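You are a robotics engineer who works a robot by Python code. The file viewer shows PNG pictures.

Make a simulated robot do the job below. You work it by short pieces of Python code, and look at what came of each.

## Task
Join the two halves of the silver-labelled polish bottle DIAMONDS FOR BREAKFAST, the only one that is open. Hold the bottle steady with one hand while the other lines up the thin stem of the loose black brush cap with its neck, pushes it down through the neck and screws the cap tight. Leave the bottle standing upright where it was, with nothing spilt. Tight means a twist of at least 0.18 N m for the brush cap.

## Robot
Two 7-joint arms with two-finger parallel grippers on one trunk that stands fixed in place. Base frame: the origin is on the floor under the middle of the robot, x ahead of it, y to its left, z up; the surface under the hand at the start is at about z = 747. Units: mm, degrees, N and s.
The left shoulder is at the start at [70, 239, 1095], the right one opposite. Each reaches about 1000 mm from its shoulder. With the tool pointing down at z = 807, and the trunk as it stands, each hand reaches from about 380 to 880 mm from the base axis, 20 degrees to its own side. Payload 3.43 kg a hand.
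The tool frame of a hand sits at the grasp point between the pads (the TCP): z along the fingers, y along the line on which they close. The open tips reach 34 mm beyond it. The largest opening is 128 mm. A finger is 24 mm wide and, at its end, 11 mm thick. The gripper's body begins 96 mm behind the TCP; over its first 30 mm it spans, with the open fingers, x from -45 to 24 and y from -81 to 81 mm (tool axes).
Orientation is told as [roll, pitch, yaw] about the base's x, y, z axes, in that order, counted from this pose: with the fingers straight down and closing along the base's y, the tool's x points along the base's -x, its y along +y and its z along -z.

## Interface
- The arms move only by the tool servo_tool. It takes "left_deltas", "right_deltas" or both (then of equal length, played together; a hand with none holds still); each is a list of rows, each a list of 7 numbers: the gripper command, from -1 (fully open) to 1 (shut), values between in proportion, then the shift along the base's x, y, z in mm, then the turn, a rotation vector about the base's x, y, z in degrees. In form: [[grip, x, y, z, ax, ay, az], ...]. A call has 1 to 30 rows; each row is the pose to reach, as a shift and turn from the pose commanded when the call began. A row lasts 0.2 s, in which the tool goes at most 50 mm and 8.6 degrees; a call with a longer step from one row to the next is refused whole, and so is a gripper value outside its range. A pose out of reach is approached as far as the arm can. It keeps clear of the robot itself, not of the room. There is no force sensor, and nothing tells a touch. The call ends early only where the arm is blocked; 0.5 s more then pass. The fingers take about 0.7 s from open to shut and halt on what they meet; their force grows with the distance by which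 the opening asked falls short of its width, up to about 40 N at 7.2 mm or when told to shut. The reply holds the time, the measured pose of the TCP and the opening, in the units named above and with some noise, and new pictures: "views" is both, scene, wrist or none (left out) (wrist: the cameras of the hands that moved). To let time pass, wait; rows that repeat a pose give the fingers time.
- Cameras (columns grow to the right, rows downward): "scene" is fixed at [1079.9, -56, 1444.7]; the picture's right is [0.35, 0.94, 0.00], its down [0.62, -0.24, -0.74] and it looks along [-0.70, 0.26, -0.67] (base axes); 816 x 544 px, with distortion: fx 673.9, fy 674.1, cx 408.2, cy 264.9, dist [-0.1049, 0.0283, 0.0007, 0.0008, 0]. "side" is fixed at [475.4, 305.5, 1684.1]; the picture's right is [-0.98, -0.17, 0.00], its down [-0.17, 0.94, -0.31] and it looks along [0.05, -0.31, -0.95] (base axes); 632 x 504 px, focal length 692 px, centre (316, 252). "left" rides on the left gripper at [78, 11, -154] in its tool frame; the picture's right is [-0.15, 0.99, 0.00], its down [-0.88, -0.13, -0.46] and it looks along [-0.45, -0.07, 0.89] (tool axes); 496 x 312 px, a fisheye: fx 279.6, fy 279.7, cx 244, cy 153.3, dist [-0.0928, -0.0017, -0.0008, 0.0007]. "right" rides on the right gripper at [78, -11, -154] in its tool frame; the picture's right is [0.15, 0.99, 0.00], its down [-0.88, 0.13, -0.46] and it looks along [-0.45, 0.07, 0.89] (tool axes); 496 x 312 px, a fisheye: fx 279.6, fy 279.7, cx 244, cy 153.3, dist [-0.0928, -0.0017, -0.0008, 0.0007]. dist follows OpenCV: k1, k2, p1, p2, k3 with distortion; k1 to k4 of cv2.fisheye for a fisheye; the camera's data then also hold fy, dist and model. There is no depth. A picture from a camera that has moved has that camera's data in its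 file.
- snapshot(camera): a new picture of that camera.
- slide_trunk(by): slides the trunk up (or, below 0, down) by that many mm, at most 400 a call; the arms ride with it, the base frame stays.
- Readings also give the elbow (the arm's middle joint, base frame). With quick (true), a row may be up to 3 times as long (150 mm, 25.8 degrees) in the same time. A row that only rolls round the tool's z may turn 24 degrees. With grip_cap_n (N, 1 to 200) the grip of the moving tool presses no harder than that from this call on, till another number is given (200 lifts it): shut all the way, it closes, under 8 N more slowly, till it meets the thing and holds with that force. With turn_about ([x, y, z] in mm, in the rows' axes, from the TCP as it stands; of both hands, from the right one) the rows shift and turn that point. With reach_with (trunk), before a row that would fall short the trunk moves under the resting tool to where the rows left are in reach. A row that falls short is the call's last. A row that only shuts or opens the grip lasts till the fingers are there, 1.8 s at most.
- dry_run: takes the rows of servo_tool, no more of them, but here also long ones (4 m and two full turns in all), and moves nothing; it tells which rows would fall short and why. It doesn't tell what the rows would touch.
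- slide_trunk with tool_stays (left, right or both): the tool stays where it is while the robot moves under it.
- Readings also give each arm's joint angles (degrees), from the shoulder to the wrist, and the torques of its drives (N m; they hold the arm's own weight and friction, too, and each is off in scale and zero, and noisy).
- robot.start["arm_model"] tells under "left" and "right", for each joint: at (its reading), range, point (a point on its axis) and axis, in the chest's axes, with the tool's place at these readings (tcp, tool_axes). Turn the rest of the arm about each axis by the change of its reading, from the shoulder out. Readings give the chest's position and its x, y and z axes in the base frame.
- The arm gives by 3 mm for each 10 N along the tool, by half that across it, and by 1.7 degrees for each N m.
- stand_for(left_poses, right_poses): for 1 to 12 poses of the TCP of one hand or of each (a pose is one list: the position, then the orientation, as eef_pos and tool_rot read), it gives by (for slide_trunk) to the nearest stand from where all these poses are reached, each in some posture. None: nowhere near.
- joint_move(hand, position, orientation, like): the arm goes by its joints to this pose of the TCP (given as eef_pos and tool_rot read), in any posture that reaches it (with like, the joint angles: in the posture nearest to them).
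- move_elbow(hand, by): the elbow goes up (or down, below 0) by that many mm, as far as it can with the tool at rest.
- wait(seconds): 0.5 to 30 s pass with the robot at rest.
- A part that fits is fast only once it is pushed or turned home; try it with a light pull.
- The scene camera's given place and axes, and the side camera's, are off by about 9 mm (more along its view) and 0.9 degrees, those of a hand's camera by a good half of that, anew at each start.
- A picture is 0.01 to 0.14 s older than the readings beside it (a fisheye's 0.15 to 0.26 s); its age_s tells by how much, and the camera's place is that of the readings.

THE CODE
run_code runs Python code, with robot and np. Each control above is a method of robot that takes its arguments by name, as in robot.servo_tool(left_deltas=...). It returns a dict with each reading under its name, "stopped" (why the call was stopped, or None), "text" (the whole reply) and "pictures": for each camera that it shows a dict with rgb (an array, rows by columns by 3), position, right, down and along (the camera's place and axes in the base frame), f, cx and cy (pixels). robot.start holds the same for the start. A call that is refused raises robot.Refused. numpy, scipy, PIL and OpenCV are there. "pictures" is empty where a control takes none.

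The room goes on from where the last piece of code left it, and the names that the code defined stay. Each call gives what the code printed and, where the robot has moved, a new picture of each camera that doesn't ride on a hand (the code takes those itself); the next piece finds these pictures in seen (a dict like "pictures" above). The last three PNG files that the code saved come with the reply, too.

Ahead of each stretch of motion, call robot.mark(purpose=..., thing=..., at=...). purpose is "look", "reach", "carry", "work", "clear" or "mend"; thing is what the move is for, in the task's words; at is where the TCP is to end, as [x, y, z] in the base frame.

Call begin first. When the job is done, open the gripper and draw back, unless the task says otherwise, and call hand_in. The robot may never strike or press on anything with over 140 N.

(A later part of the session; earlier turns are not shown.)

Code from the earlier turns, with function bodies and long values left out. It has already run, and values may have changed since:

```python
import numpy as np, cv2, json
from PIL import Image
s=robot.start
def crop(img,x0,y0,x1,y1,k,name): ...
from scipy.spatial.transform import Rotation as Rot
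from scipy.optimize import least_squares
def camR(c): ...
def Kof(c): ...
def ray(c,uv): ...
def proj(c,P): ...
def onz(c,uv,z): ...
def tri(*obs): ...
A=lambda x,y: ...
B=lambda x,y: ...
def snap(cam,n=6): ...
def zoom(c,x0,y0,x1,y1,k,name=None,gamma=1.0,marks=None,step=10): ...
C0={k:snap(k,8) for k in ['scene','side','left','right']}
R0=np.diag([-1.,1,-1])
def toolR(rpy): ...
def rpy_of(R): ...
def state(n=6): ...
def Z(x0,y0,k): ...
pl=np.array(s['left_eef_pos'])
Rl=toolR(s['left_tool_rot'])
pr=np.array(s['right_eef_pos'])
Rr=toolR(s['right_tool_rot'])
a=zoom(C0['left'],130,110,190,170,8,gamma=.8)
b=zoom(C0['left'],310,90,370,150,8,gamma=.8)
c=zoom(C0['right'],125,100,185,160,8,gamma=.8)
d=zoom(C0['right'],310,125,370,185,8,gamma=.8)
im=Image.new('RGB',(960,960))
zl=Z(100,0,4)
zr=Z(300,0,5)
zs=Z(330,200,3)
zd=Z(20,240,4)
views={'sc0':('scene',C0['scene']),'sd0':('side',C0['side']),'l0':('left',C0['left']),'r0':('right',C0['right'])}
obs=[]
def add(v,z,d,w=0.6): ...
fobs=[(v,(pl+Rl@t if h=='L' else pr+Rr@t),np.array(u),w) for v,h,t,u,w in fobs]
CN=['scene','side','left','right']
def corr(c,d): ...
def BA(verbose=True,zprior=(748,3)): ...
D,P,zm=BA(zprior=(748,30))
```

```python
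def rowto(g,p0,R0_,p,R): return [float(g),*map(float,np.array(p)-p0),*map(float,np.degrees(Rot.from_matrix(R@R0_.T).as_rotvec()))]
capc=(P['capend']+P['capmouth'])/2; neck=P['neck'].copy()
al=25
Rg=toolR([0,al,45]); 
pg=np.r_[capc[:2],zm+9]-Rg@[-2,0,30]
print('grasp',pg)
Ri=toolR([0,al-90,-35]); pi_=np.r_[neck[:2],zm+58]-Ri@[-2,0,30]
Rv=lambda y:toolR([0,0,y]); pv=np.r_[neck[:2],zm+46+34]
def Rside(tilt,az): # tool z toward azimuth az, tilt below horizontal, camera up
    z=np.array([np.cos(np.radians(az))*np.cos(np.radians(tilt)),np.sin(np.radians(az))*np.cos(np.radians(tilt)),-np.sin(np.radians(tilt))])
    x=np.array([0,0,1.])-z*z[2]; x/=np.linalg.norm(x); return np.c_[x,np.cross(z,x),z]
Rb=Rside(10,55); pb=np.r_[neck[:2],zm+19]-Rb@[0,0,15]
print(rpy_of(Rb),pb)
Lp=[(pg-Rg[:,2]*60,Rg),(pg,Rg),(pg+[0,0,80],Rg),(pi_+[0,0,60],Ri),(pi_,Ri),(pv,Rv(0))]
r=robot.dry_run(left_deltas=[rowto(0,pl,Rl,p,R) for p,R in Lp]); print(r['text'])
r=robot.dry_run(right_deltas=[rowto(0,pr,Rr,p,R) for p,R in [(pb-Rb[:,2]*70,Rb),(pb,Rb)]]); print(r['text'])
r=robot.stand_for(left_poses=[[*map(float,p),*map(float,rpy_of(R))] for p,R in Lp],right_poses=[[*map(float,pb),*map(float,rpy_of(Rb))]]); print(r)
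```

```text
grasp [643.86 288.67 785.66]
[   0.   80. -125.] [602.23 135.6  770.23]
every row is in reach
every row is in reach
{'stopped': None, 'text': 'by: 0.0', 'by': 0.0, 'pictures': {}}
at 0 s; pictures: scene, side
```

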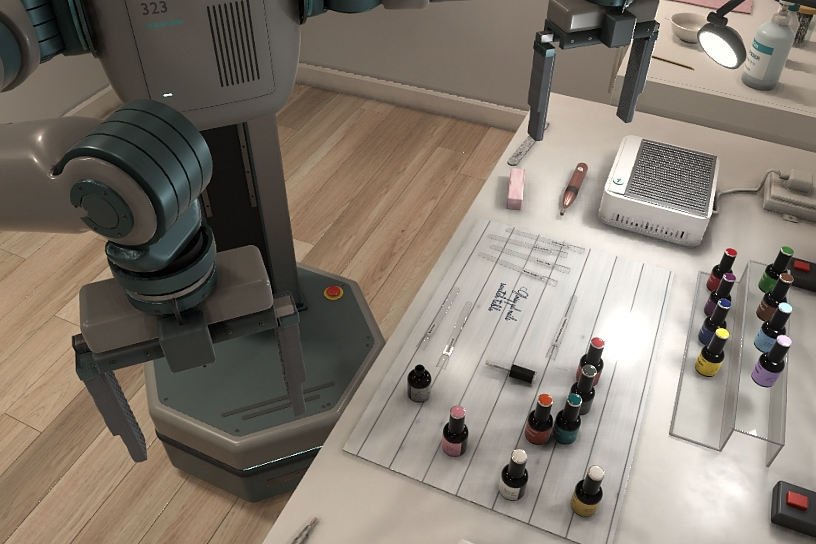

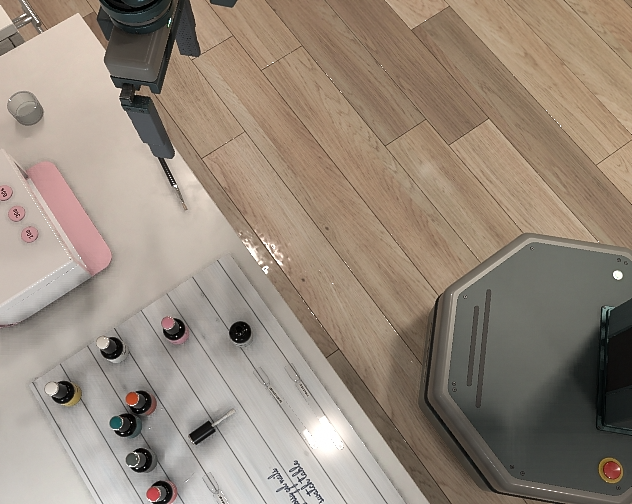

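```python
from scipy.spatial.transform import Slerp
from scipy.interpolate import CubicSpline
cmd={'left':[pl.copy(),toolR([0,0,0]),-1.],'right':[pr.copy(),toolR([0,0,0]),-1.]}
gw=lambda w:1-2*w/128
def ease(n,a=.3):
    t=np.linspace(0,1,2001); v=np.minimum(1,np.minimum(t,1-t)/a); v=np.sin(v*np.pi/2)**1; S=np.cumsum(v); S=(S-S[0])/(S[-1]-S[0])
    return np.interp(np.arange(1,n+1)/n,t,S)
def bez(pts,t):
    pts=[np.array(p,float) for p in pts]
    while len(pts)>1: pts=[(1-t)*a+t*b for a,b in zip(pts,pts[1:])]
    return pts[0]
def slerp(Ra,Rb_,t): return Rot.from_rotvec(t*Rot.from_matrix(Rb_@Ra.T).as_rotvec()).as_matrix()@Ra
def path(h,ctrl,R,w,n,rend=1.,gspan=(0,1)):
    p0,Ra,g0=cmd[h]; g1=g0 if w is None else gw(w); out=[]
    for t in ease(n):
        out.append((bez([p0]+list(ctrl),t),slerp(Ra,R,min(1,t/rend)),g0+(g1-g0)*np.clip((t-gspan[0])/(gspan[1]-gspan[0]),0,1)))
    return out
def rows(h,tr): return [rowto(g,cmd[h][0],cmd[h][1],p,R) for p,R,g in tr]
def steps(h,tr):
    q=[tuple(cmd[h])]+tr
    return max(np.linalg.norm(a[0]-b[0]) for a,b in zip(q,q[1:])),max(np.degrees(Rot.from_matrix(a[1]@b[1].T).magnitude()) for a,b in zip(q,q[1:]))
last=None
def go(left=None,right=None,**kw):
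    global last
    a={}
    if left: a['left_deltas']=rows('left',left)
    if right: a['right_deltas']=rows('right',right)
    r=robot.servo_tool(**a,**{'views':'none',**kw}); last=r
    for h,tr in(('left',left),('right',right)):
        if tr: cmd[h]=[np.array(tr[-1][0],float),tr[-1][1],tr[-1][2]]
    rep(r); return r
def rep(r):
    print('t',r['clock'],'stopped',r['stopped'])
    if r['stopped']: print(r['text'])
    for h in('left','right'):
        p=np.array(r[h+'_eef_pos']);R=toolR(r[h+'_tool_rot'])
        print(h,p,r[h+'_tool_rot'],'w',r[h+'_width'],'err',p-cmd[h][0],np.degrees(Rot.from_matrix(R@cmd[h][1].T).as_rotvec()),'\n   q',r[h+'_joint angles'],'tau',r[h+'_joint torques'],'elb',r[h+'_elbow'])
def box(x0,x1,y0,y1,z0,z1,d=6):
    g=np.meshgrid(*[np.linspace(a,b,max(2,int((b-a)/d)+1)) for a,b in((x0,x1),(y0,y1),(z0,z1))],indexing='ij')
    m=np.zeros(g[0].shape,bool); m[[0,-1]]=1;m[:,[0,-1]]=1;m[:,:,[0,-1]]=1
    return np.c_[g[0][m],g[1][m],g[2][m]]
def handpts(p,R,g,h='left'):
    w=(1-g)*64/2; cy=11 if h=='left' else -11
    q=[box(-12,12,w,w+11,0,34,3),box(-12,12,-w-11,-w,0,34,3),box(-14,14,w,w+18,-96,0),box(-14,14,-w-18,-w,-96,0),box(-45,24,-81,81,-126,-96),box(-45,45,-81,81,-170,-126,10),box(30,100,cy-25,cy+25,-185,-135,10),box(-50,50,-50,50,-290,-170,12)]
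    return np.vstack(q)@R.T+p
bott=[P[k][:2] for k in P if k[0]=='t' and k!='tip']+[P['rblue'][:2],P['rpurp'][:2]]
def dcyl(X,c,r,z0,z1):
    a=np.maximum(0,np.linalg.norm(X[:,:2]-c,axis=1)-r); b=np.maximum(0,np.maximum(z0-X[:,2],X[:,2]-z1)); return np.hypot(a,b).min()
def clear(h,tr):
    o=[]
    for p,R,g in tr:
        X=handpts(p,R,g,h); e=(X[:,:2]-P['mA1'][:2])@[.7071,.7071]+42
        dt=np.hypot(np.maximum(0,-e),np.maximum(0,X[:,2]-zm)).min()
        db=min(min(dcyl(X,c,15.5,zm,zm+40),dcyl(X,c,9,zm,zm+72)) for c in bott)
        do=min(dcyl(X,neck[:2],15,zm,zm+38),dcyl(X,neck[:2],7,zm,zm+51))
        o.append((dt,db,do))
    return np.array(o)
print('table edge',[(onz(corr(C0['side'],D['side']),zd(*u),747)[:2]-P['mA1'][:2])@[.7071,.7071] for u in[(1240,500),(1500,860)]])
N=24
trL=path('left',[np.r_[590,320,990],pg+[0,0,110],pg+[0,0,50]],Rg,38,N)
trR=path('right',[np.r_[620,-40,960],pb-Rb[:,2]*130+[0,0,40],pb-Rb[:,2]*60],Rb,58,N,rend=1)
print(steps('left',trL),steps('right',trR))
print(np.c_[clear('left',trL),clear('right',trR)].round(0))
print(clear('left',[(pg,Rg,gw(38))]),clear('right',[(pb,Rb,gw(58))]))
print(robot.dry_run(left_deltas=rows('left',trL),right_deltas=rows('right',trR))['text'])
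```

```text
table edge [np.float64(-43.2670474277393), np.float64(-43.953255119634136)]
(np.float64(23.698358151286026), np.float64(2.726063366239708)) (np.float64(19.33449497467459), np.float64(7.383578249075849))
[[230. 244. 316. 196. 202. 228.]
 [228. 241. 308. 196. 200. 226.]
 [225. 236. 295. 196. 197. 222.]
 [221. 223. 279. 192. 193. 216.]
 [216. 208. 261. 186. 188. 209.]
 [209. 191. 243. 178. 183. 200.]
 [201. 176. 225. 169. 176. 191.]
 [192. 162. 208. 160. 169. 181.]
 [182. 149. 194. 150. 161. 170.]
 [173. 137. 180. 139. 153. 159.]
 [162. 121. 167. 128. 145. 146.]
 [151. 107. 155. 117. 138. 134.]
 [140.  94. 143. 105. 132. 121.]
 [129.  82. 133.  92. 126. 109.]
 [118.  73. 125.  79. 121.  97.]
 [107.  65. 118.  66. 117.  85.]
 [ 96.  58. 112.  53. 112.  73.]
 [ 85.  51. 107.  40. 107.  62.]
 [ 75.  47. 102.  29. 101.  53.]
 [ 67.  41.  99.  22.  96.  45.]
 [ 60.  37.  98.  18.  91.  39.]
 [ 55.  35.  97.  16.  87.  36.]
 [ 52.  35.  96.  15.  85.  34.]
 [ 51.  34.  96.  14.  84.  33.]]
[[ 1.15 23.66 93.25]] [[ 3.88 29.75 14.  ]]
every row is in reach
at 0 s; pictures: scene, side
```

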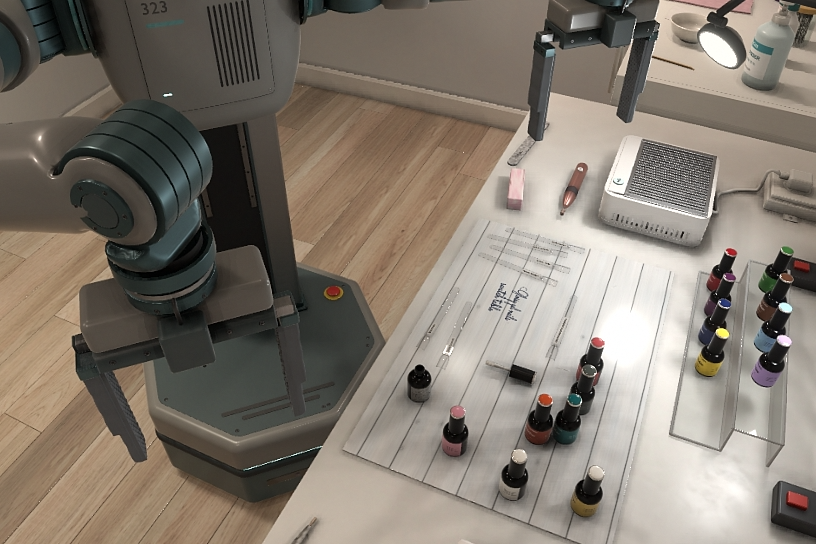

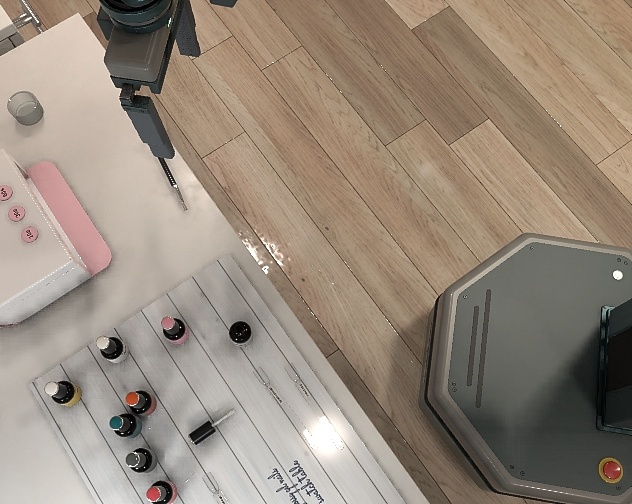

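```python
robot.mark(purpose='reach',thing='loose black brush cap (left hand) and open polish bottle (right hand)',at=[float(v) for v in pg])
r=go(trL,trR)
C1={k:snap(k,6) for k in ['scene','side','left','right']}; r1=r
zoom(C1['left'],0,0,496,312,3,'a.png',step=20,gamma=.8); zoom(C1['right'],0,0,496,312,3,'b.png',step=20,gamma=.8)
```

```text
t 6.3 stopped None
left [643.1 288.7 836.9] [0.0, 24.9, 44.9] w 38.9 err [-0.76  0.03  1.24] [ 0.07 -0.07 -0.1 ] 
   q [81.9, 42.5, -81.8, 74.3, 107.8, -96.5, 78.0] tau [27.06, 1.89, 9.55, 1.05, 0.51, -0.16, 0.01] elb [406.4, 505.1, 1054.3]
right [568.1  86.7 782.7] [0.0, 79.8, -124.7] w 58.2 err [-0.23 -0.5   2.05] [-0.16  0.11  0.3 ] 
   q [20.9, 19.6, -46.3, 115.5, -150.1, 33.3, 0.9] tau [15.87, 1.55, 7.72, 8.33, -0.12, -0.98, 0.06] elb [238.5, -361.7, 716.0]
at 6 s; pictures: scene, side, a.png, b.png
```

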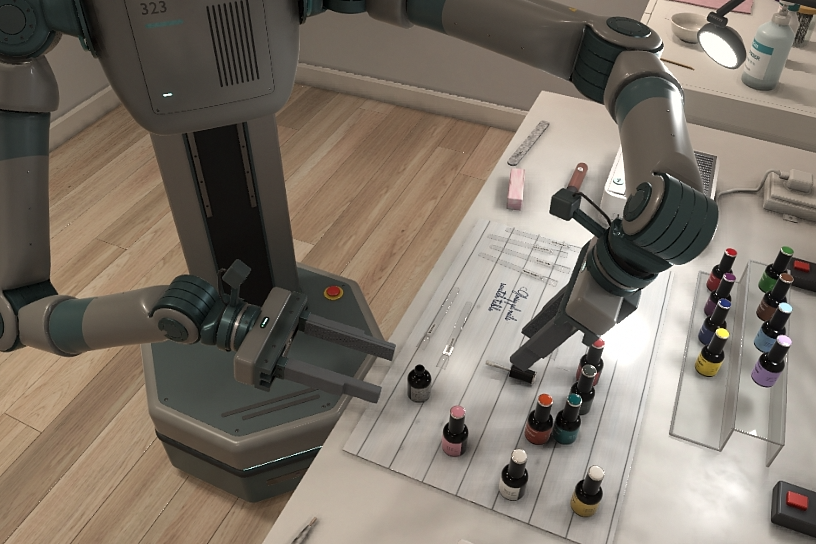

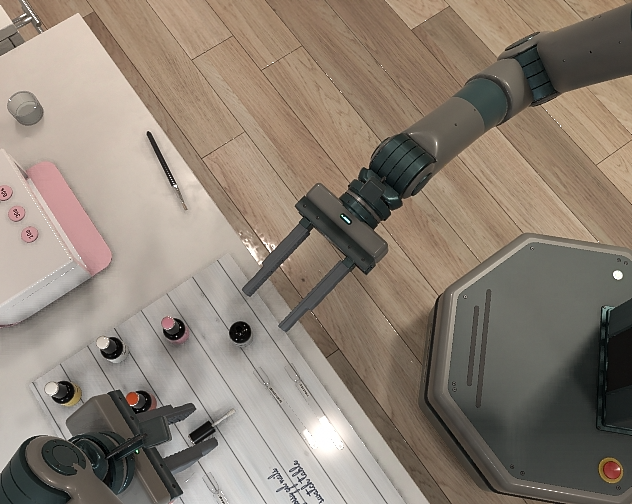

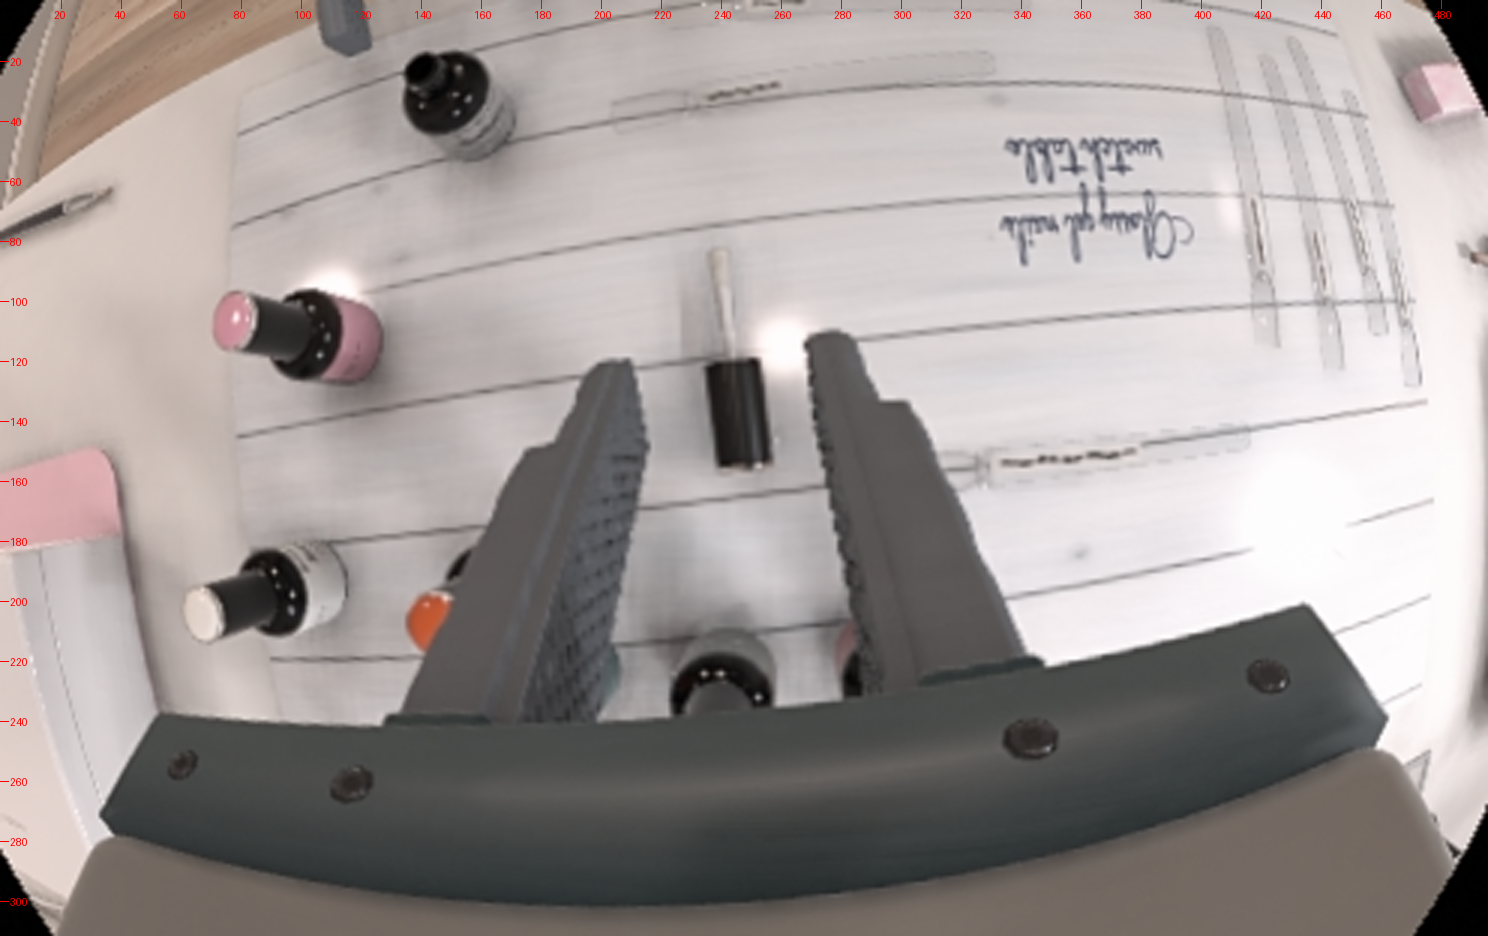

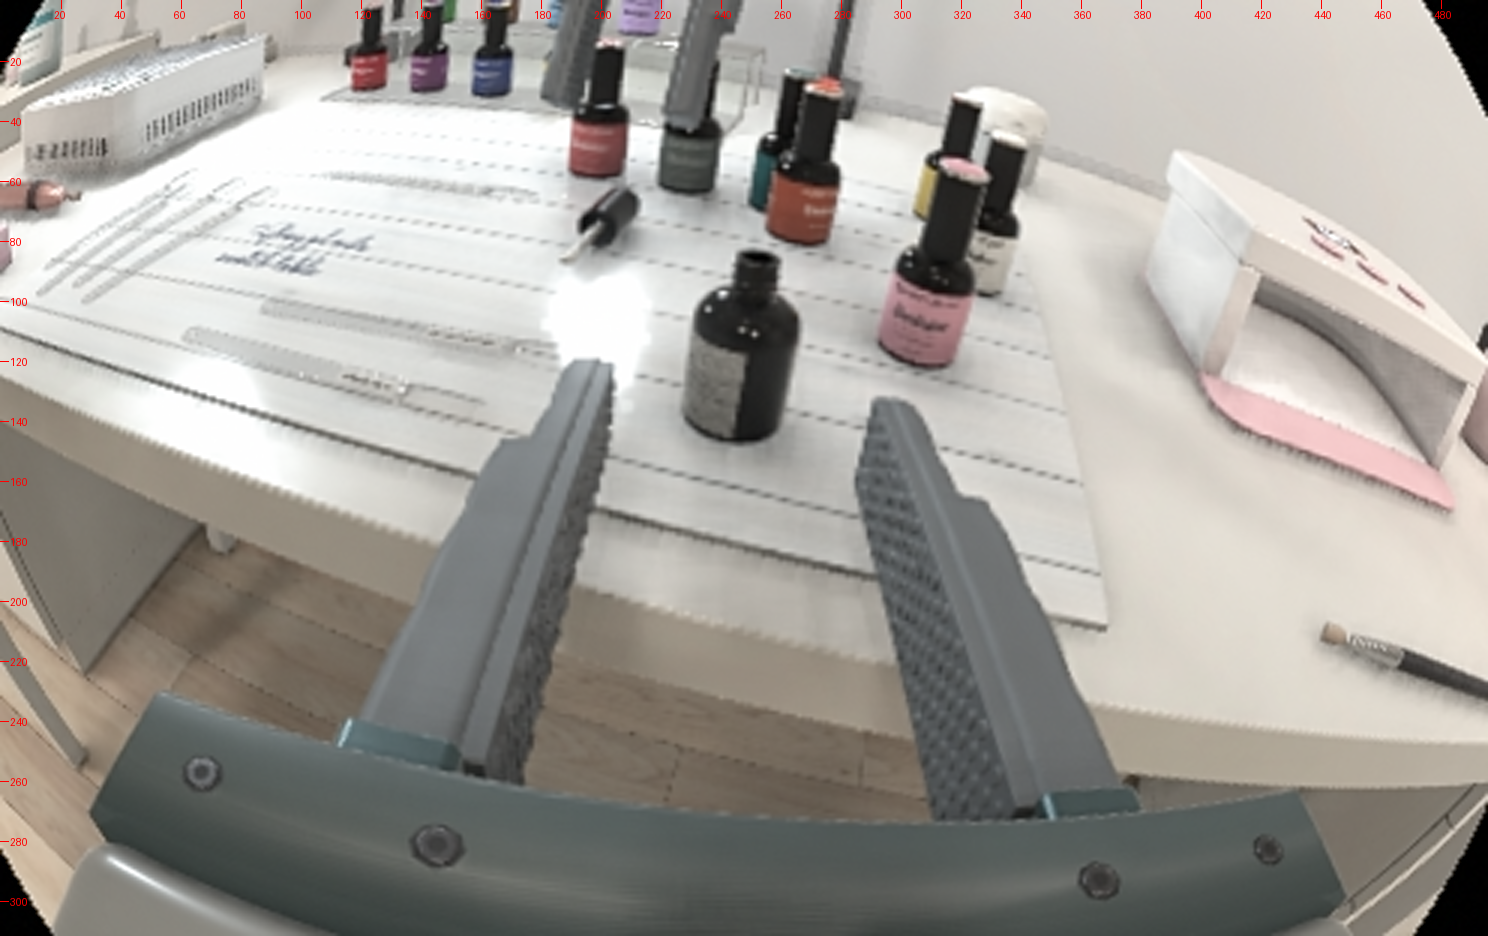

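```python
def pose(r,h): return np.array(r[h+'_eef_pos']),toolR(r[h+'_tool_rot'])
def tips(r,h):
    p,R=pose(r,h); w=r[h+'_width']/2
    return np.array([p+R@[x,y*w,34] for x in(12,-12) for y in(-1,1)])
allp=np.vstack([list(P.values()),tips(r1,'left'),tips(r1,'right')])
for h in('left','right'):
    p,R=pose(r1,h); print(h,R.T@(C1[h]['position']-p),(camR(C1[h])@R).round(4).tolist())
cl=corr(C1['left'],D['left']);cr=corr(C1['right'],D['right'])
zoom(C1['left'],55,0,295,225,5,'a.png',gamma=.7,marks=proj(cl,allp))
zoom(C1['right'],170,10,380,215,6,'b.png',gamma=.7,marks=proj(cr,allp))
```

```text
left [  78.39   12.22 -154.56] [[-0.1451, 0.9894, 0.0022], [-0.8813, -0.1283, -0.4549], [-0.4498, -0.0679, 0.8905]]
right [  76.32  -12.2  -154.68] [[0.147, 0.9891, -0.0016], [-0.8813, 0.1302, -0.4543], [-0.4491, 0.0682, 0.8909]]
at 6 s; pictures: a.png, b.png
```

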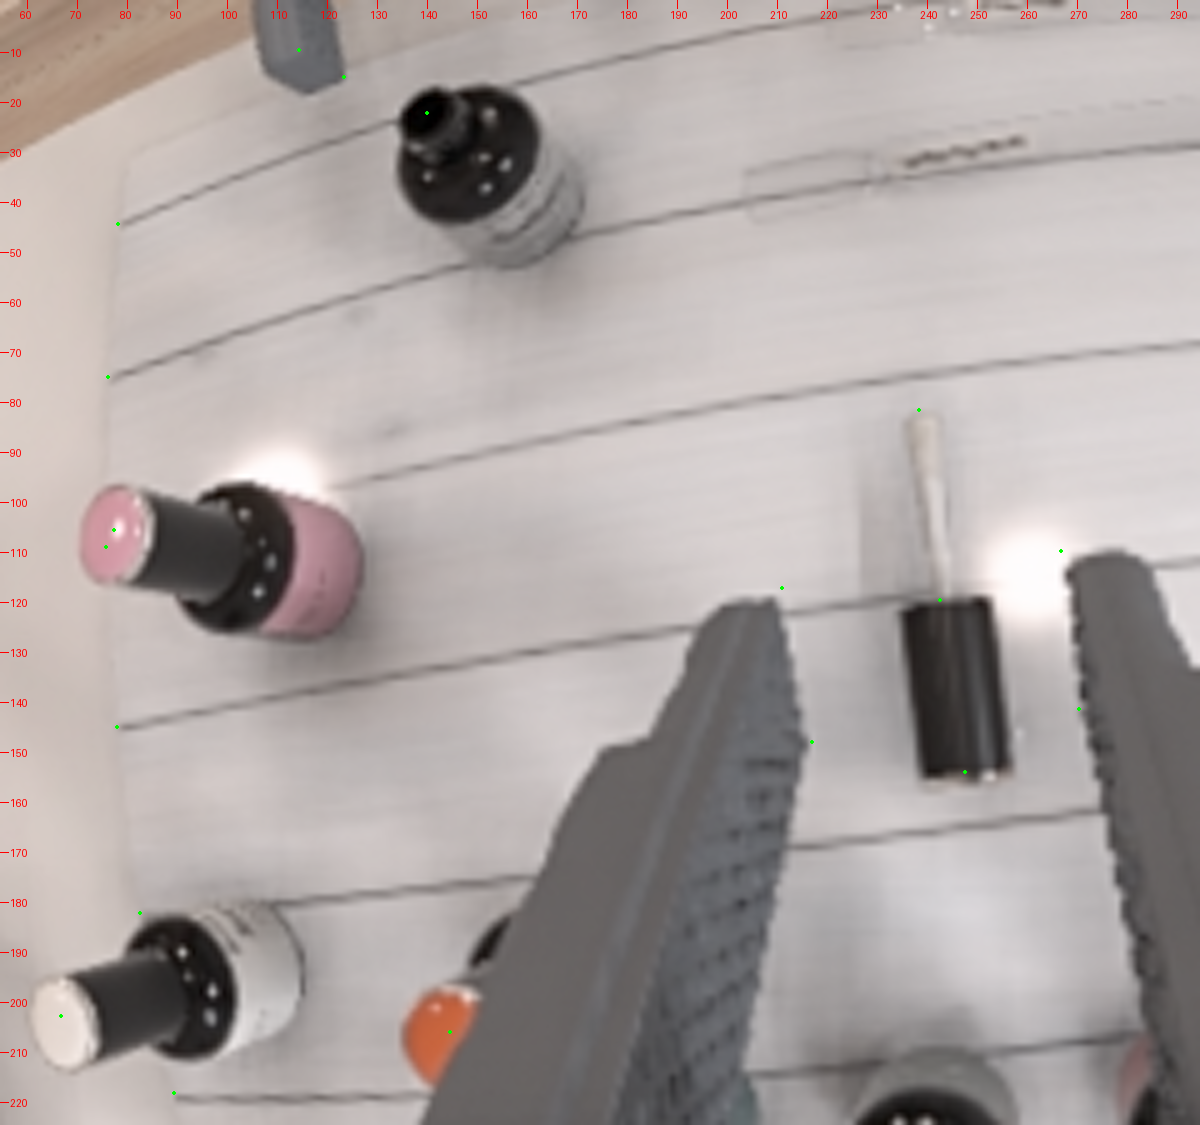

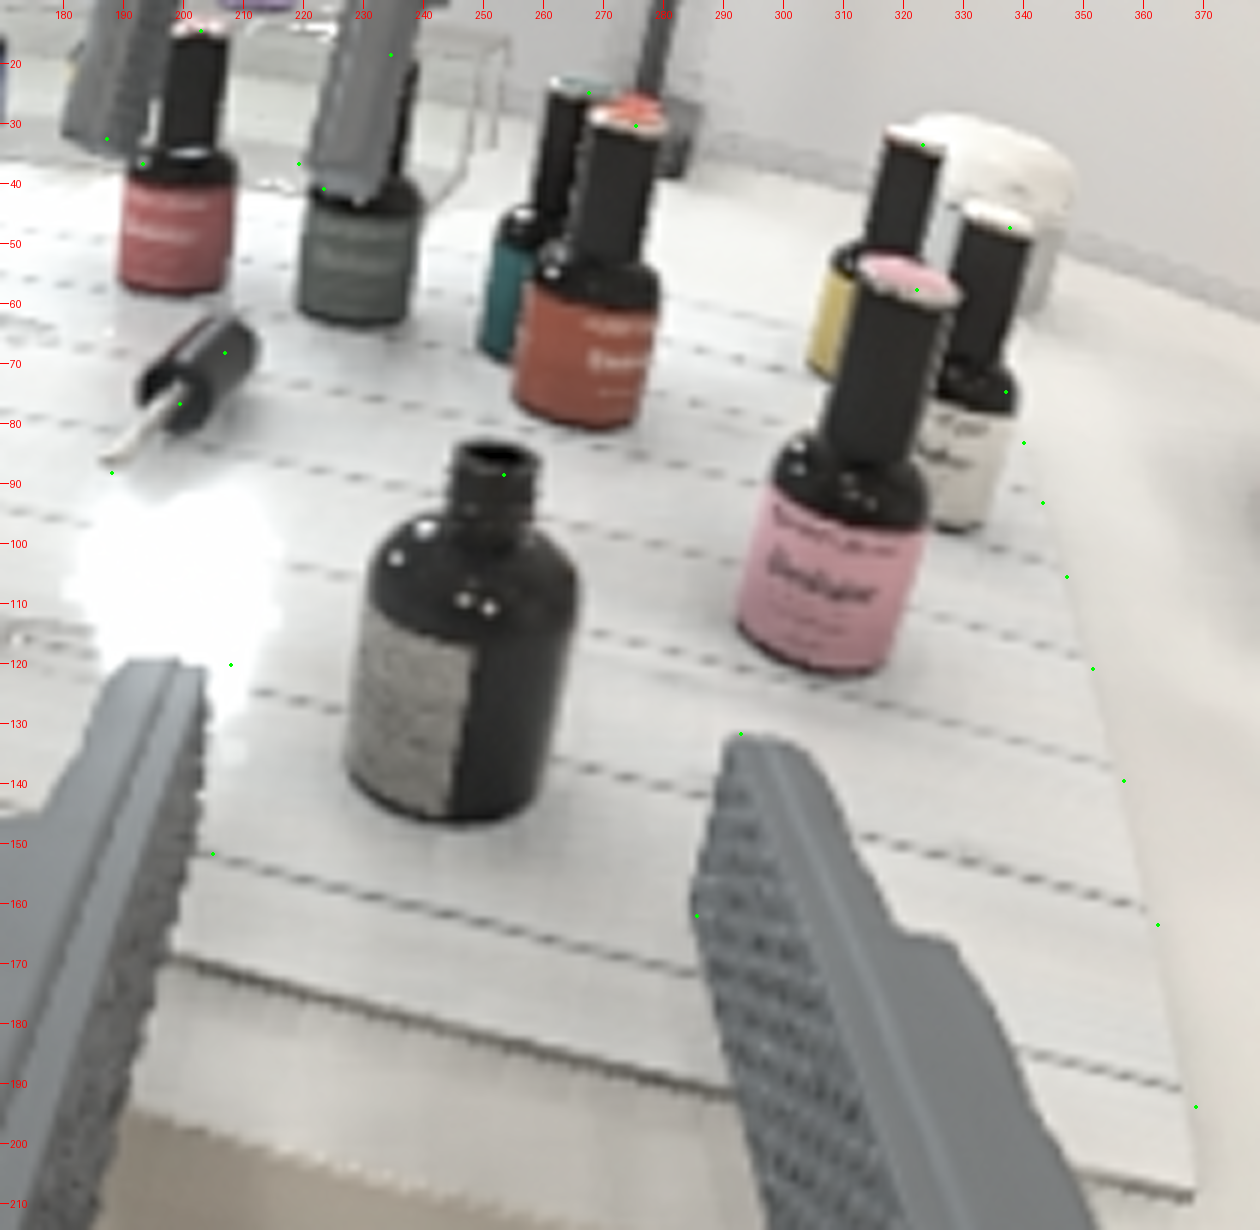

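```python
for i in range(3):
    r=robot.snapshot(camera='left'); c=r['pictures']['left']; print(c['position'],camR(c).round(4).tolist(),r['taken'])
for h in('left','right'):
    print(h,s['pictures'][h]['position'],C0[h]['position'],C1[h]['position'])
    print(' in cmd frame',cmd[h][1].T@(C1[h]['position']-cmd[h][0]),(camR(C1[h])@cmd[h][1]).round(4).tolist())
    p0=pl if h=='left' else pr
    print(' start',R0.T@(C0[h]['position']-p0),(camR(C0[h])@R0).round(4).tolist())
print(r1['text']); print([k for k in dir(robot) if not k.startswith('_')])
```

```text
[ 630.2  293.1 1010.1] [[-0.6057, 0.7931, -0.0631], [0.7924, 0.6086, 0.0416], [0.0713, -0.0248, -0.9971]] 
[ 630.2  293.1 1010.1] [[-0.6057, 0.7931, -0.0631], [0.7924, 0.6086, 0.0416], [0.0713, -0.0248, -0.9971]] 
[ 630.2  293.1 1010.1] [[-0.6057, 0.7931, -0.0631], [0.7924, 0.6086, 0.0416], [0.0713, -0.0248, -0.9971]] 
left [ 363.   455.1 1165.1] [ 363.   455.1 1165.1] [ 630.2  293.1 1010.1]
 in cmd frame [  79.64   12.79 -155.34] [[-0.1467, 0.9892, 0.0012], [-0.8803, -0.13, -0.4563], [-0.4512, -0.068, 0.8898]]
 start [  78.4   12.1 -152.3] [[-0.1455, 0.9893, 0.0025], [-0.8812, -0.1285, -0.4549], [-0.4497, -0.0684, 0.8905]]
right [ 640.6  -96.6 1132.8] [ 640.6  -96.6 1132.8] [479.1 -20.4 885.2]
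 in cmd frame [  78.77  -11.38 -155.36] [[0.1479, 0.989, 0.004], [-0.8796, 0.1334, -0.4567], [-0.4522, 0.064, 0.8896]]
 start [  76.6  -10.2 -154.8] [[0.1471, 0.9891, -0.0002], [-0.8808, 0.1309, -0.4551], [-0.4502, 0.0671, 0.8904]]
clock: 6.3
left_eef_pos: [643.1, 288.7, 836.9]
left_tool_rot: [0.0, 24.9, 44.9]
left_width: 38.9
left_joint angles: [81.9, 42.5, -81.8, 74.3, 107.8, -96.5, 78.0]
left_joint torques: [27.06, 1.89, 9.55, 1.05, 0.51, -0.16, 0.01]
left_elbow: [406.4, 505.1, 1054.3]
right_eef_pos: [568.1, 86.7, 782.7]
right_tool_rot: [0.0, 79.8, -124.7]
right_width: 58.2
right_joint angles: [20.9, 19.6, -46.3, 115.5, -150.1, 33.3, 0.9]
right_joint torques: [15.87, 1.55, 7.72, 8.33, -0.12, -0.98, 0.06]
right_elbow: [238.5, -361.7, 716.0]
left joints allow a turn about the tool's z of: [250.0, -100.0]
right joints allow a turn about the tool's z of: [110.0, -190.0]
trunk travel left (down, up): [-575.0, 365.0]
chest position: [4.7, 1.4, 1094.5]
chest axes: [[1.0, 0.0, -0.0038], [0.0, 1.0, -0.0009], [0.0038, 0.0009, 1.0]]
['Refused', 'start']
at 6 s; pictures: none, as the robot has not moved
```

```python
def mosaic(ims,name,cols=2):
    w=max(i.size[0] for i in ims);h=max(i.size[1] for i in ims); rows_=(len(ims)+cols-1)//cols
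    im=Image.new('RGB',(w*cols,h*rows_))
    for i,q in enumerate(ims): im.paste(q,(i%cols*w,i//cols*h))
    im.save(name)
cs_=corr(C1['scene'],D['scene']);cd_=corr(C1['side'],D['side'])
T=np.vstack([tips(r1,'left'),tips(r1,'right')])
mosaic([zoom(C1['scene'],355,330,435,410,8,gamma=.7,marks=proj(cs_,T)),zoom(C1['scene'],480,315,560,395,8,gamma=.7,marks=proj(cs_,T)),
 zoom(C1['side'],220,270,300,350,8,gamma=.7,marks=proj(cd_,T)),zoom(C1['side'],165,390,245,470,8,gamma=.7,marks=proj(cd_,T))],'a.png')
mosaic([zoom(C1['left'],195,75,290,165,7,gamma=.6),zoom(C1['right'],220,75,300,165,7,gamma=.5),zoom(C1['left'],105,5,175,60,9,gamma=.5),zoom(C1['right'],175,10,245,90,8,gamma=.6)],'b.png')
zoom(C1['left'],310,0,496,220,5,'c.png',gamma=1.5,marks=proj(cl,allp))
```

```text
at 6 s; pictures: a.png, b.png, c.png
```

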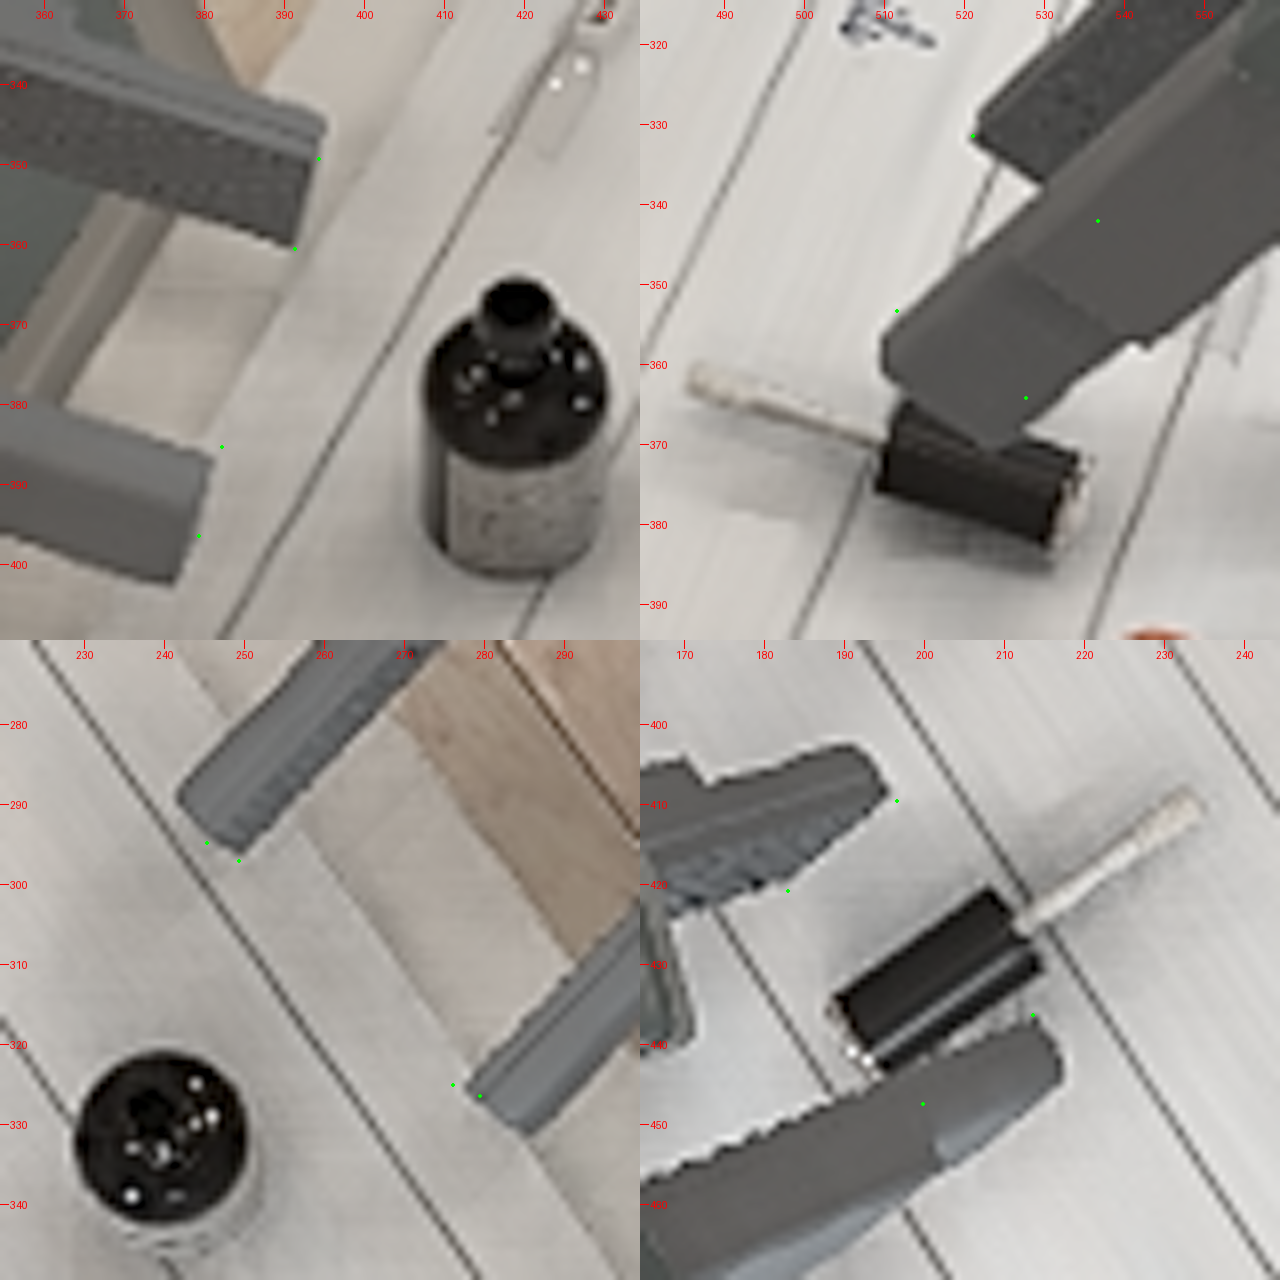

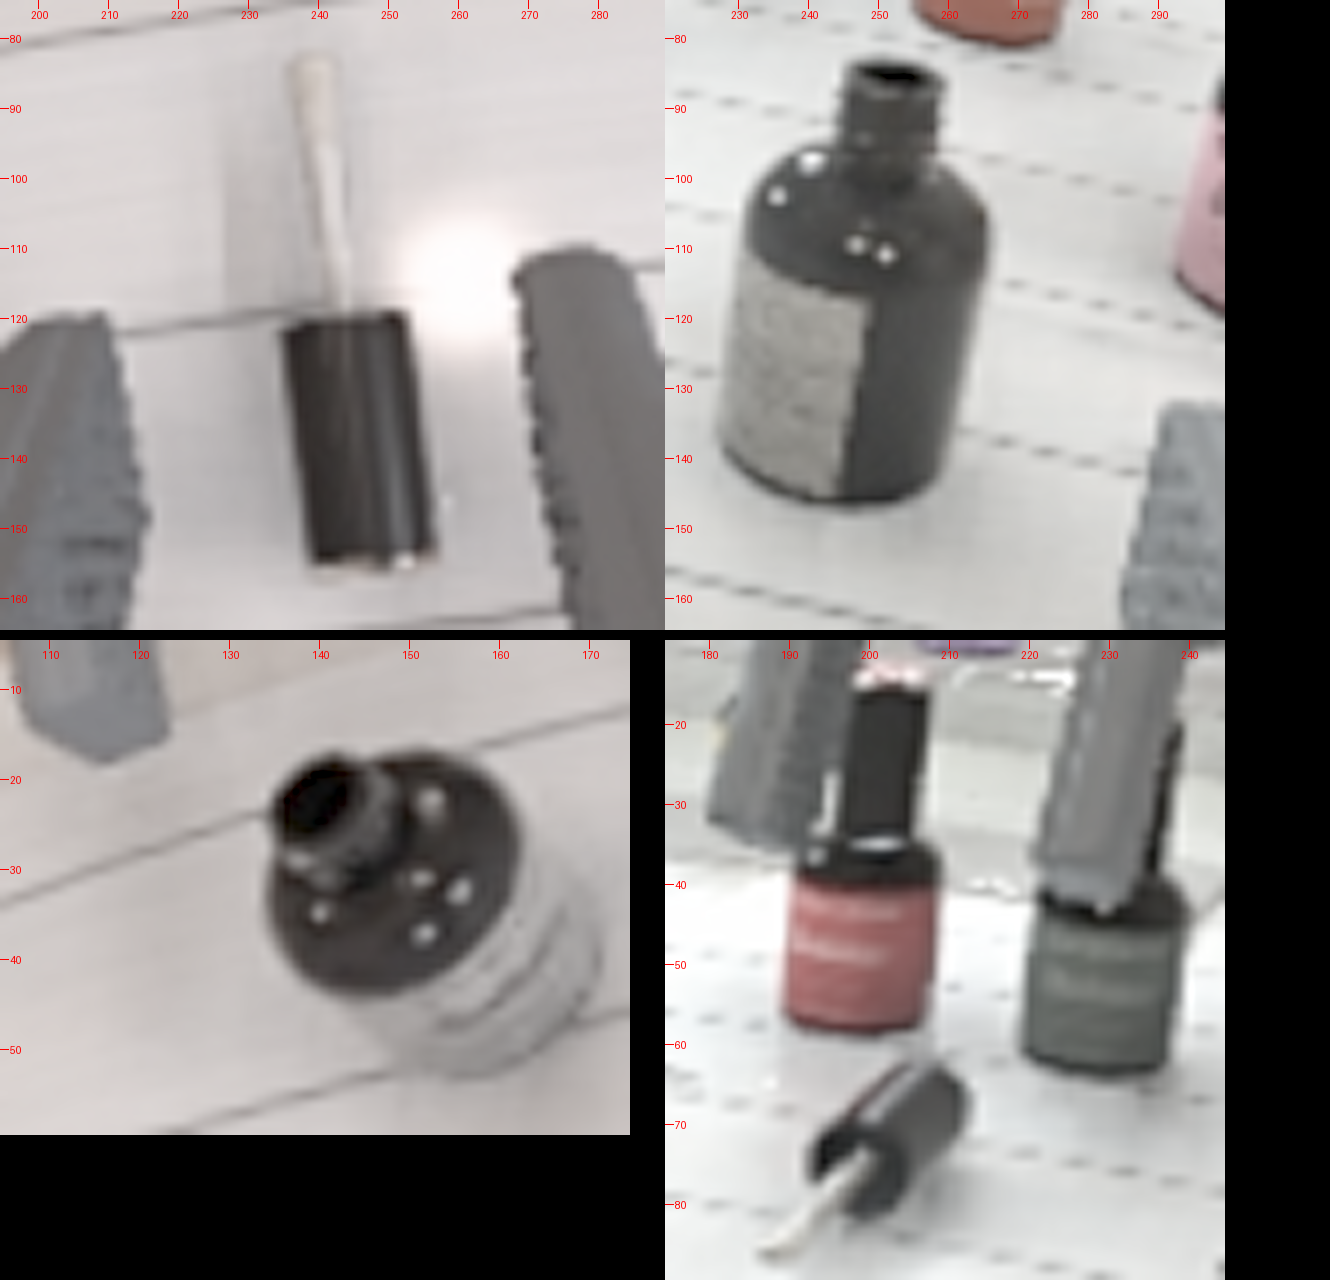

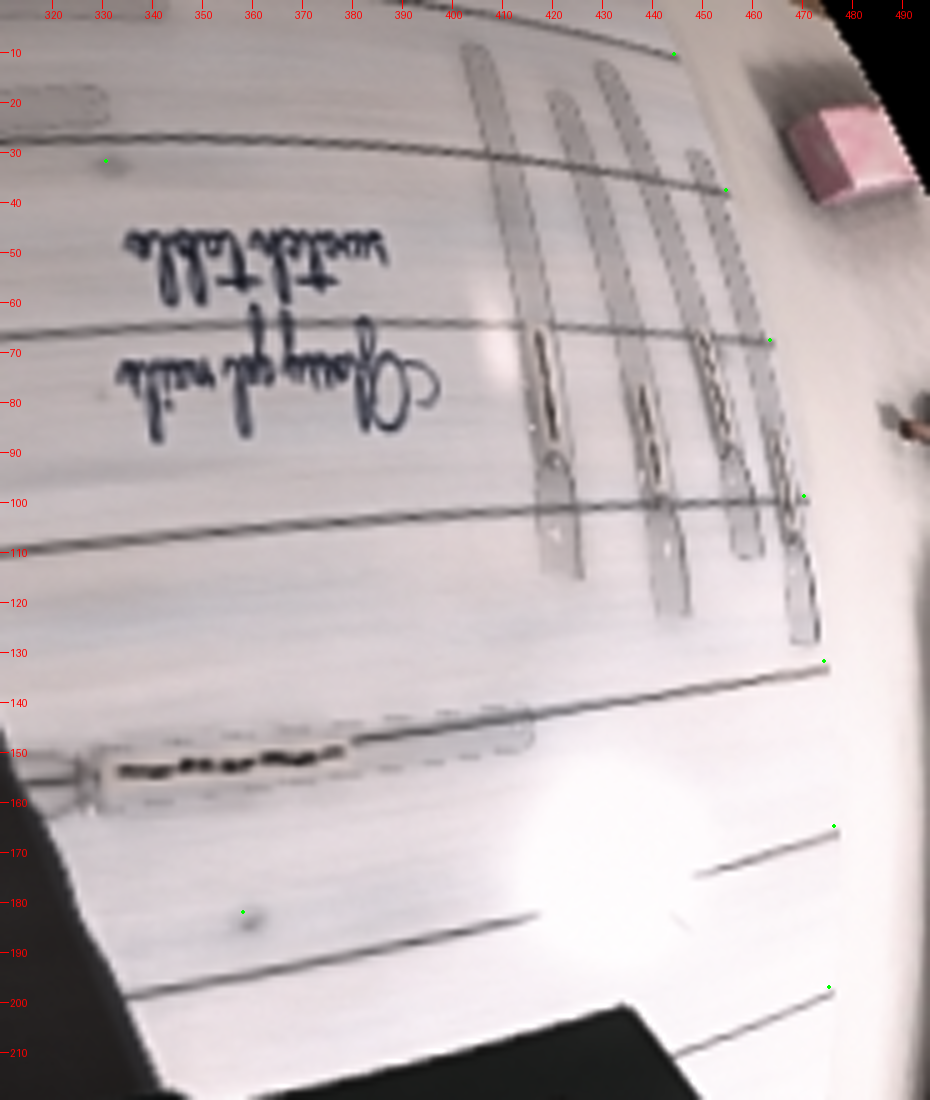

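```python
NOM={'left':np.array([77.7,11.47,-153.8]),'right':np.array([77.7,-11.47,-153.8])}
def nomR(h):
    sg=1 if h=='left' else -1
    al_=np.array([-.4500,-.0672*sg,.8905]); al_/=np.linalg.norm(al_); rt=np.array([al_[1],-al_[0],0]); rt/=np.linalg.norm(rt)
    return np.array([rt,np.cross(al_,rt),al_])
def toolfromcam(c,h):
    R=camR(c).T@nomR(h); U,_,V=np.linalg.svd(R); R=U@V; return c['position']-R@NOM[h],R
states={0:(s,C0),1:(r1,C1)}
vmap={'sc0':('scene',0),'sd0':('side',0),'l0':('left',0),'r0':('right',0),'l1':('left',1),'r1':('right',1),'sc1':('scene',1),'sd1':('side',1)}
add('l1',Z(55,0,5),{'mA1':(120,225),'mA2':(110,380),'mA4':(119,729),'mA6':(174,1099),'tpink':(116,535),'twhite':(65,1024)})
add('l1',Z(310,0,5),{'mB1':(679,58),'mB2':(728,192),'mB3':(774,344),'mB4':(808,501),'mB5':(829,668),'mB6':(839,832),'mB7':(834,993),'mK1':(111,166),'mK2':(249,921)})
add('l1',None,{'neck':(139.9,22.2),'tip':(238.8,82.6),'capmouth':(243.5,120),'capend':(247.6,155.2)},.4)
add('r1',Z(170,10,6),{'mA1':(1183,1089),'mA2':(1149,910),'mA3':(1114,768),'tpink':(911,277),'torange':(628,118),'twhite':(997,220),'tred':(199,26)},.8)
add('r1',None,{'neck':(252.0,85.2),'tip':(186.6,86.2),'capmouth':(198.3,75.9)},.4)
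# finger corner obs: view, hand, state, sx, sy, px, sigma
FO=[('l0','left',0,1,-1,(151.6,128.3),.5),('l0','left',0,-1,-1,(159.3,156.0),.5),('l0','left',0,1,1,(330.1,104.4),.5),('l0','left',0,-1,1,(331.0,134.3),.5),
('r0','right',0,1,-1,(156,114.3),.5),('r0','right',0,-1,-1,(155.3,145.2),.5),('r0','right',0,1,1,(336.2,139.0),.5),('r0','right',0,-1,1,(328.3,167.2),.5),
('sc0','left',0,1,1,(616,114.3),.7),('sc0','left',0,-1,1,(625.2,122.6),.7),('sc0','left',0,-1,-1,(542.5,139.5),1.2),
('sc0','right',0,-1,-1,(146.3,459),1.5),('sc0','right',0,-1,1,(294,416),1.5),('sd0','right',0,-1,-1,(180,54),1),('sd0','right',0,1,-1,(198.5,56.3),1.2),
('l1','left',1,1,-1,(209.7,119.4),.5),('l1','left',1,-1,-1,(215.8,148.5),.6),('l1','left',1,1,1,(267.3,112.5),.6),
('r1','right',1,1,-1,(203.5,120.8),.6),('r1','right',1,1,1,(290.3,132.2),.5),('r1','right',1,-1,1,(284.6,160.5),.8),
('sc1','right',1,-1,-1,(391.2,360.7),.5),('sc1','right',1,1,1,(381.3,386.6),.7),('sc1','left',1,1,1,(520.8,331.8),.6),
('sd1','right',1,-1,1,(249.6,296.4),.5),('sd1','right',1,-1,-1,(277.4,325.4),.6),('sd1','left',1,1,-1,(195.7,408.5),.5),('sd1','left',1,1,1,(213.5,436.7),.7),
('l1','right',1,-1,1,(123.5,15.3),.7)]
def mkcam(base,p,R,h,d):
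    c=dict(base); c['position']=p+R@NOM[h]; c['right'],c['down'],c['along']=nomR(h)@R.T; return corr(c,d)
def BA2(verbose=True):
    global D,P,zm,TP,FP,CAM
    names=sorted({o[1] for o in obs}); hs=[(h,k) for k in states for h in('left','right')]
    T0={(h,k):toolfromcam(states[k][1][h],h) for h,k in hs}
    def p0(n):
        if n in P: return P[n]
        oo=[(states[vmap[v][1]][1][vmap[v][0]],u) for v,k,u,w in obs if k==n]; return tri(*oo)[0]
    x0=np.r_[np.concatenate([D[n] for n in CN]),748.6,819.5,np.concatenate([p0(n) for n in names]),np.zeros(6*len(hs)),11.5,.5,34]
    idx={n:26+3*i for i,n in enumerate(names)}; vo=26+3*len(names)
    def build(x):
        TP={}
        for i,k in enumerate(hs):
            d=x[vo+6*i:vo+6*i+6]; TP[k]=(T0[k][0]+d[:3],Rot.from_rotvec(np.radians(d[3:])).as_matrix()@T0[k][1])
        cs={}
        for v,(n,k) in vmap.items():
            d=x[6*CN.index(n):6*CN.index(n)+6]; b=states[k][1][n]
            cs[v]=corr(b,d) if n in('scene','side') else mkcam(b,*TP[(n,k)],n,d)
        return TP,cs
    def f(x,det=False):
        TP,cs=build(x); r=[]
        for i,(h,k) in enumerate(hs):
            r+=list(x[vo+6*i:vo+6*i+6]/[.8,.8,.8,.15,.15,.15]); p,R=pose(states[k][0],h)
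            r+=list((TP[(h,k)][0]-p)/.9)+list(np.degrees(Rot.from_matrix(TP[(h,k)][1]@R.T).as_rotvec())/.2)
        for v in vmap:
            oo=[o for o in obs if o[0]==v]
            if oo:
                e=proj(cs[v],[x[idx[o[1]]:idx[o[1]]+3] for o in oo]).reshape(-1,2)-[o[2] for o in oo]
                if det: print(v,'rms',np.sqrt((e**2).mean()).round(2),[(o[1],q.round(1)) for o,q in zip(oo,e) if np.abs(q).max()>.9])
                r+=list((e/np.array([o[3] for o in oo])[:,None]*1.4).ravel())
        for v,h,k,sx,sy,u,w in FO:
            p,R=TP[(h,k)]; e=proj(cs[v],p+R@[sx*x[-3],sy*(states[k][0][h+'_width']/2+x[-2]),x[-1]])-u; r+=list(e/w)
            if det and np.abs(e).max()>.9: print('f',v,h,sx,sy,e)
        for i,n in enumerate(CN): r+=list(x[6*i:6*i+6]/([7,7,12,.7,.7,.7] if i<2 else [5,5,7,.6,.6,.6]))
        for n in names:
            if n[0]=='m': r.append((x[idx[n]+2]-x[24])/.1)
            if n[0]=='t' and n!='tip': r.append((x[idx[n]+2]-x[25])/.2)
        r+=[(x[24]-749)/3,(x[-3]-11.5)/1,(x[-2]-.3)/1,(x[-1]-33.8)/.4]
        return np.array(r)
    o=least_squares(f,x0,loss='soft_l1',f_scale=2); x=o.x
    sg=np.sqrt(np.diag(np.linalg.inv(o.jac.T@o.jac)))
    D={n:x[6*i:6*i+6] for i,n in enumerate(CN)}; P={n:x[idx[n]:idx[n]+3] for n in names}; zm=x[24]; TP,CAM=build(x); FP=x[-3:]
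    if verbose:
        f(x,True); print(D); print('mat z',x[24],sg[24],'tops',x[25],'finger',FP)
        for n in('neck','tip','capmouth','capend'): print(n,P[n],sg[idx[n]:idx[n]+3])
        for i,k in enumerate(hs): print(k,TP[k][0],rpy_of(TP[k][1]),'vs cam',x[vo+6*i:vo+6*i+6],'vs reading',TP[k][0]-pose(states[k[1]][0],k[0])[0])
BA2()
print(cmd['left'][0],cmd['right'][0])
```

```text
sc0 rms 0.19 []
sd0 rms 0.2 []
l0 rms 0.23 []
r0 rms 0.25 []
l1 rms 0.16 []
r1 rms 0.31 [('tpink', array([-1. ,  0.2]))]
f sc0 right -1 -1 [-1.23  0.51]
f sc0 right -1 1 [-1.08  0.09]
f l1 left 1 1 [ 0.39 -1.11]
f r1 right 1 -1 [ 1.17 -0.42]
f sd1 right -1 -1 [2.74 1.19]
{'scene': array([ 7.85,  3.4 , -2.29,  0.7 , -0.25,  0.01]), 'side': array([-1.17,  8.31,  1.69, -0.05,  0.21, -0.39]), 'left': array([ 2.59,  2.19,  7.6 , -0.46,  0.05,  0.56]), 'right': array([-1.39, -7.96,  9.28,  0.26, -0.01, -0.12])}
mat z 749.4310173506731 0.5601147986694308 tops 820.2585929718115 finger [11.5   0.67 33.69]
neck [610.47 147.92 800.45] [0.43 0.44 0.55]
tip [600.01 246.14 757.81] [0.46 0.45 0.65]
capmouth [624.7  270.29 757.73] [0.46 0.45 0.68]
capend [646.5  292.19 758.98] [0.48 0.47 0.95]
('left', 0) [ 441.18  443.28 1012.28] [-0.11  0.04  0.1 ] vs cam [ 0.53 -0.14  0.99  0.03  0.01 -0.02] vs reading [-0.22  0.28 -0.52]
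('right', 0) [717.53 -85.76 978.77] [-0.02  0.01  0.03] vs cam [-0.8  -0.61 -0.24 -0.03  0.02  0.07] vs reading [0.33 0.64 0.77]
('left', 1) [642.78 288.62 837.29] [-0.05 24.96 45.04] vs cam [ 0.37 -0.28 -0.6  -0.02  0.03 -0.02] vs reading [-0.32 -0.08  0.39]
('right', 1) [567.49  86.52 781.8 ] [   0.02   79.83 -124.76] vs cam [ 0.42  0.35  0.17 -0.04 -0.    0.02] vs reading [-0.61 -0.18 -0.9 ]
[643.86 288.67 835.66] [568.33  87.2  780.65]
at 6 s; pictures: none, as the robot has not moved
```

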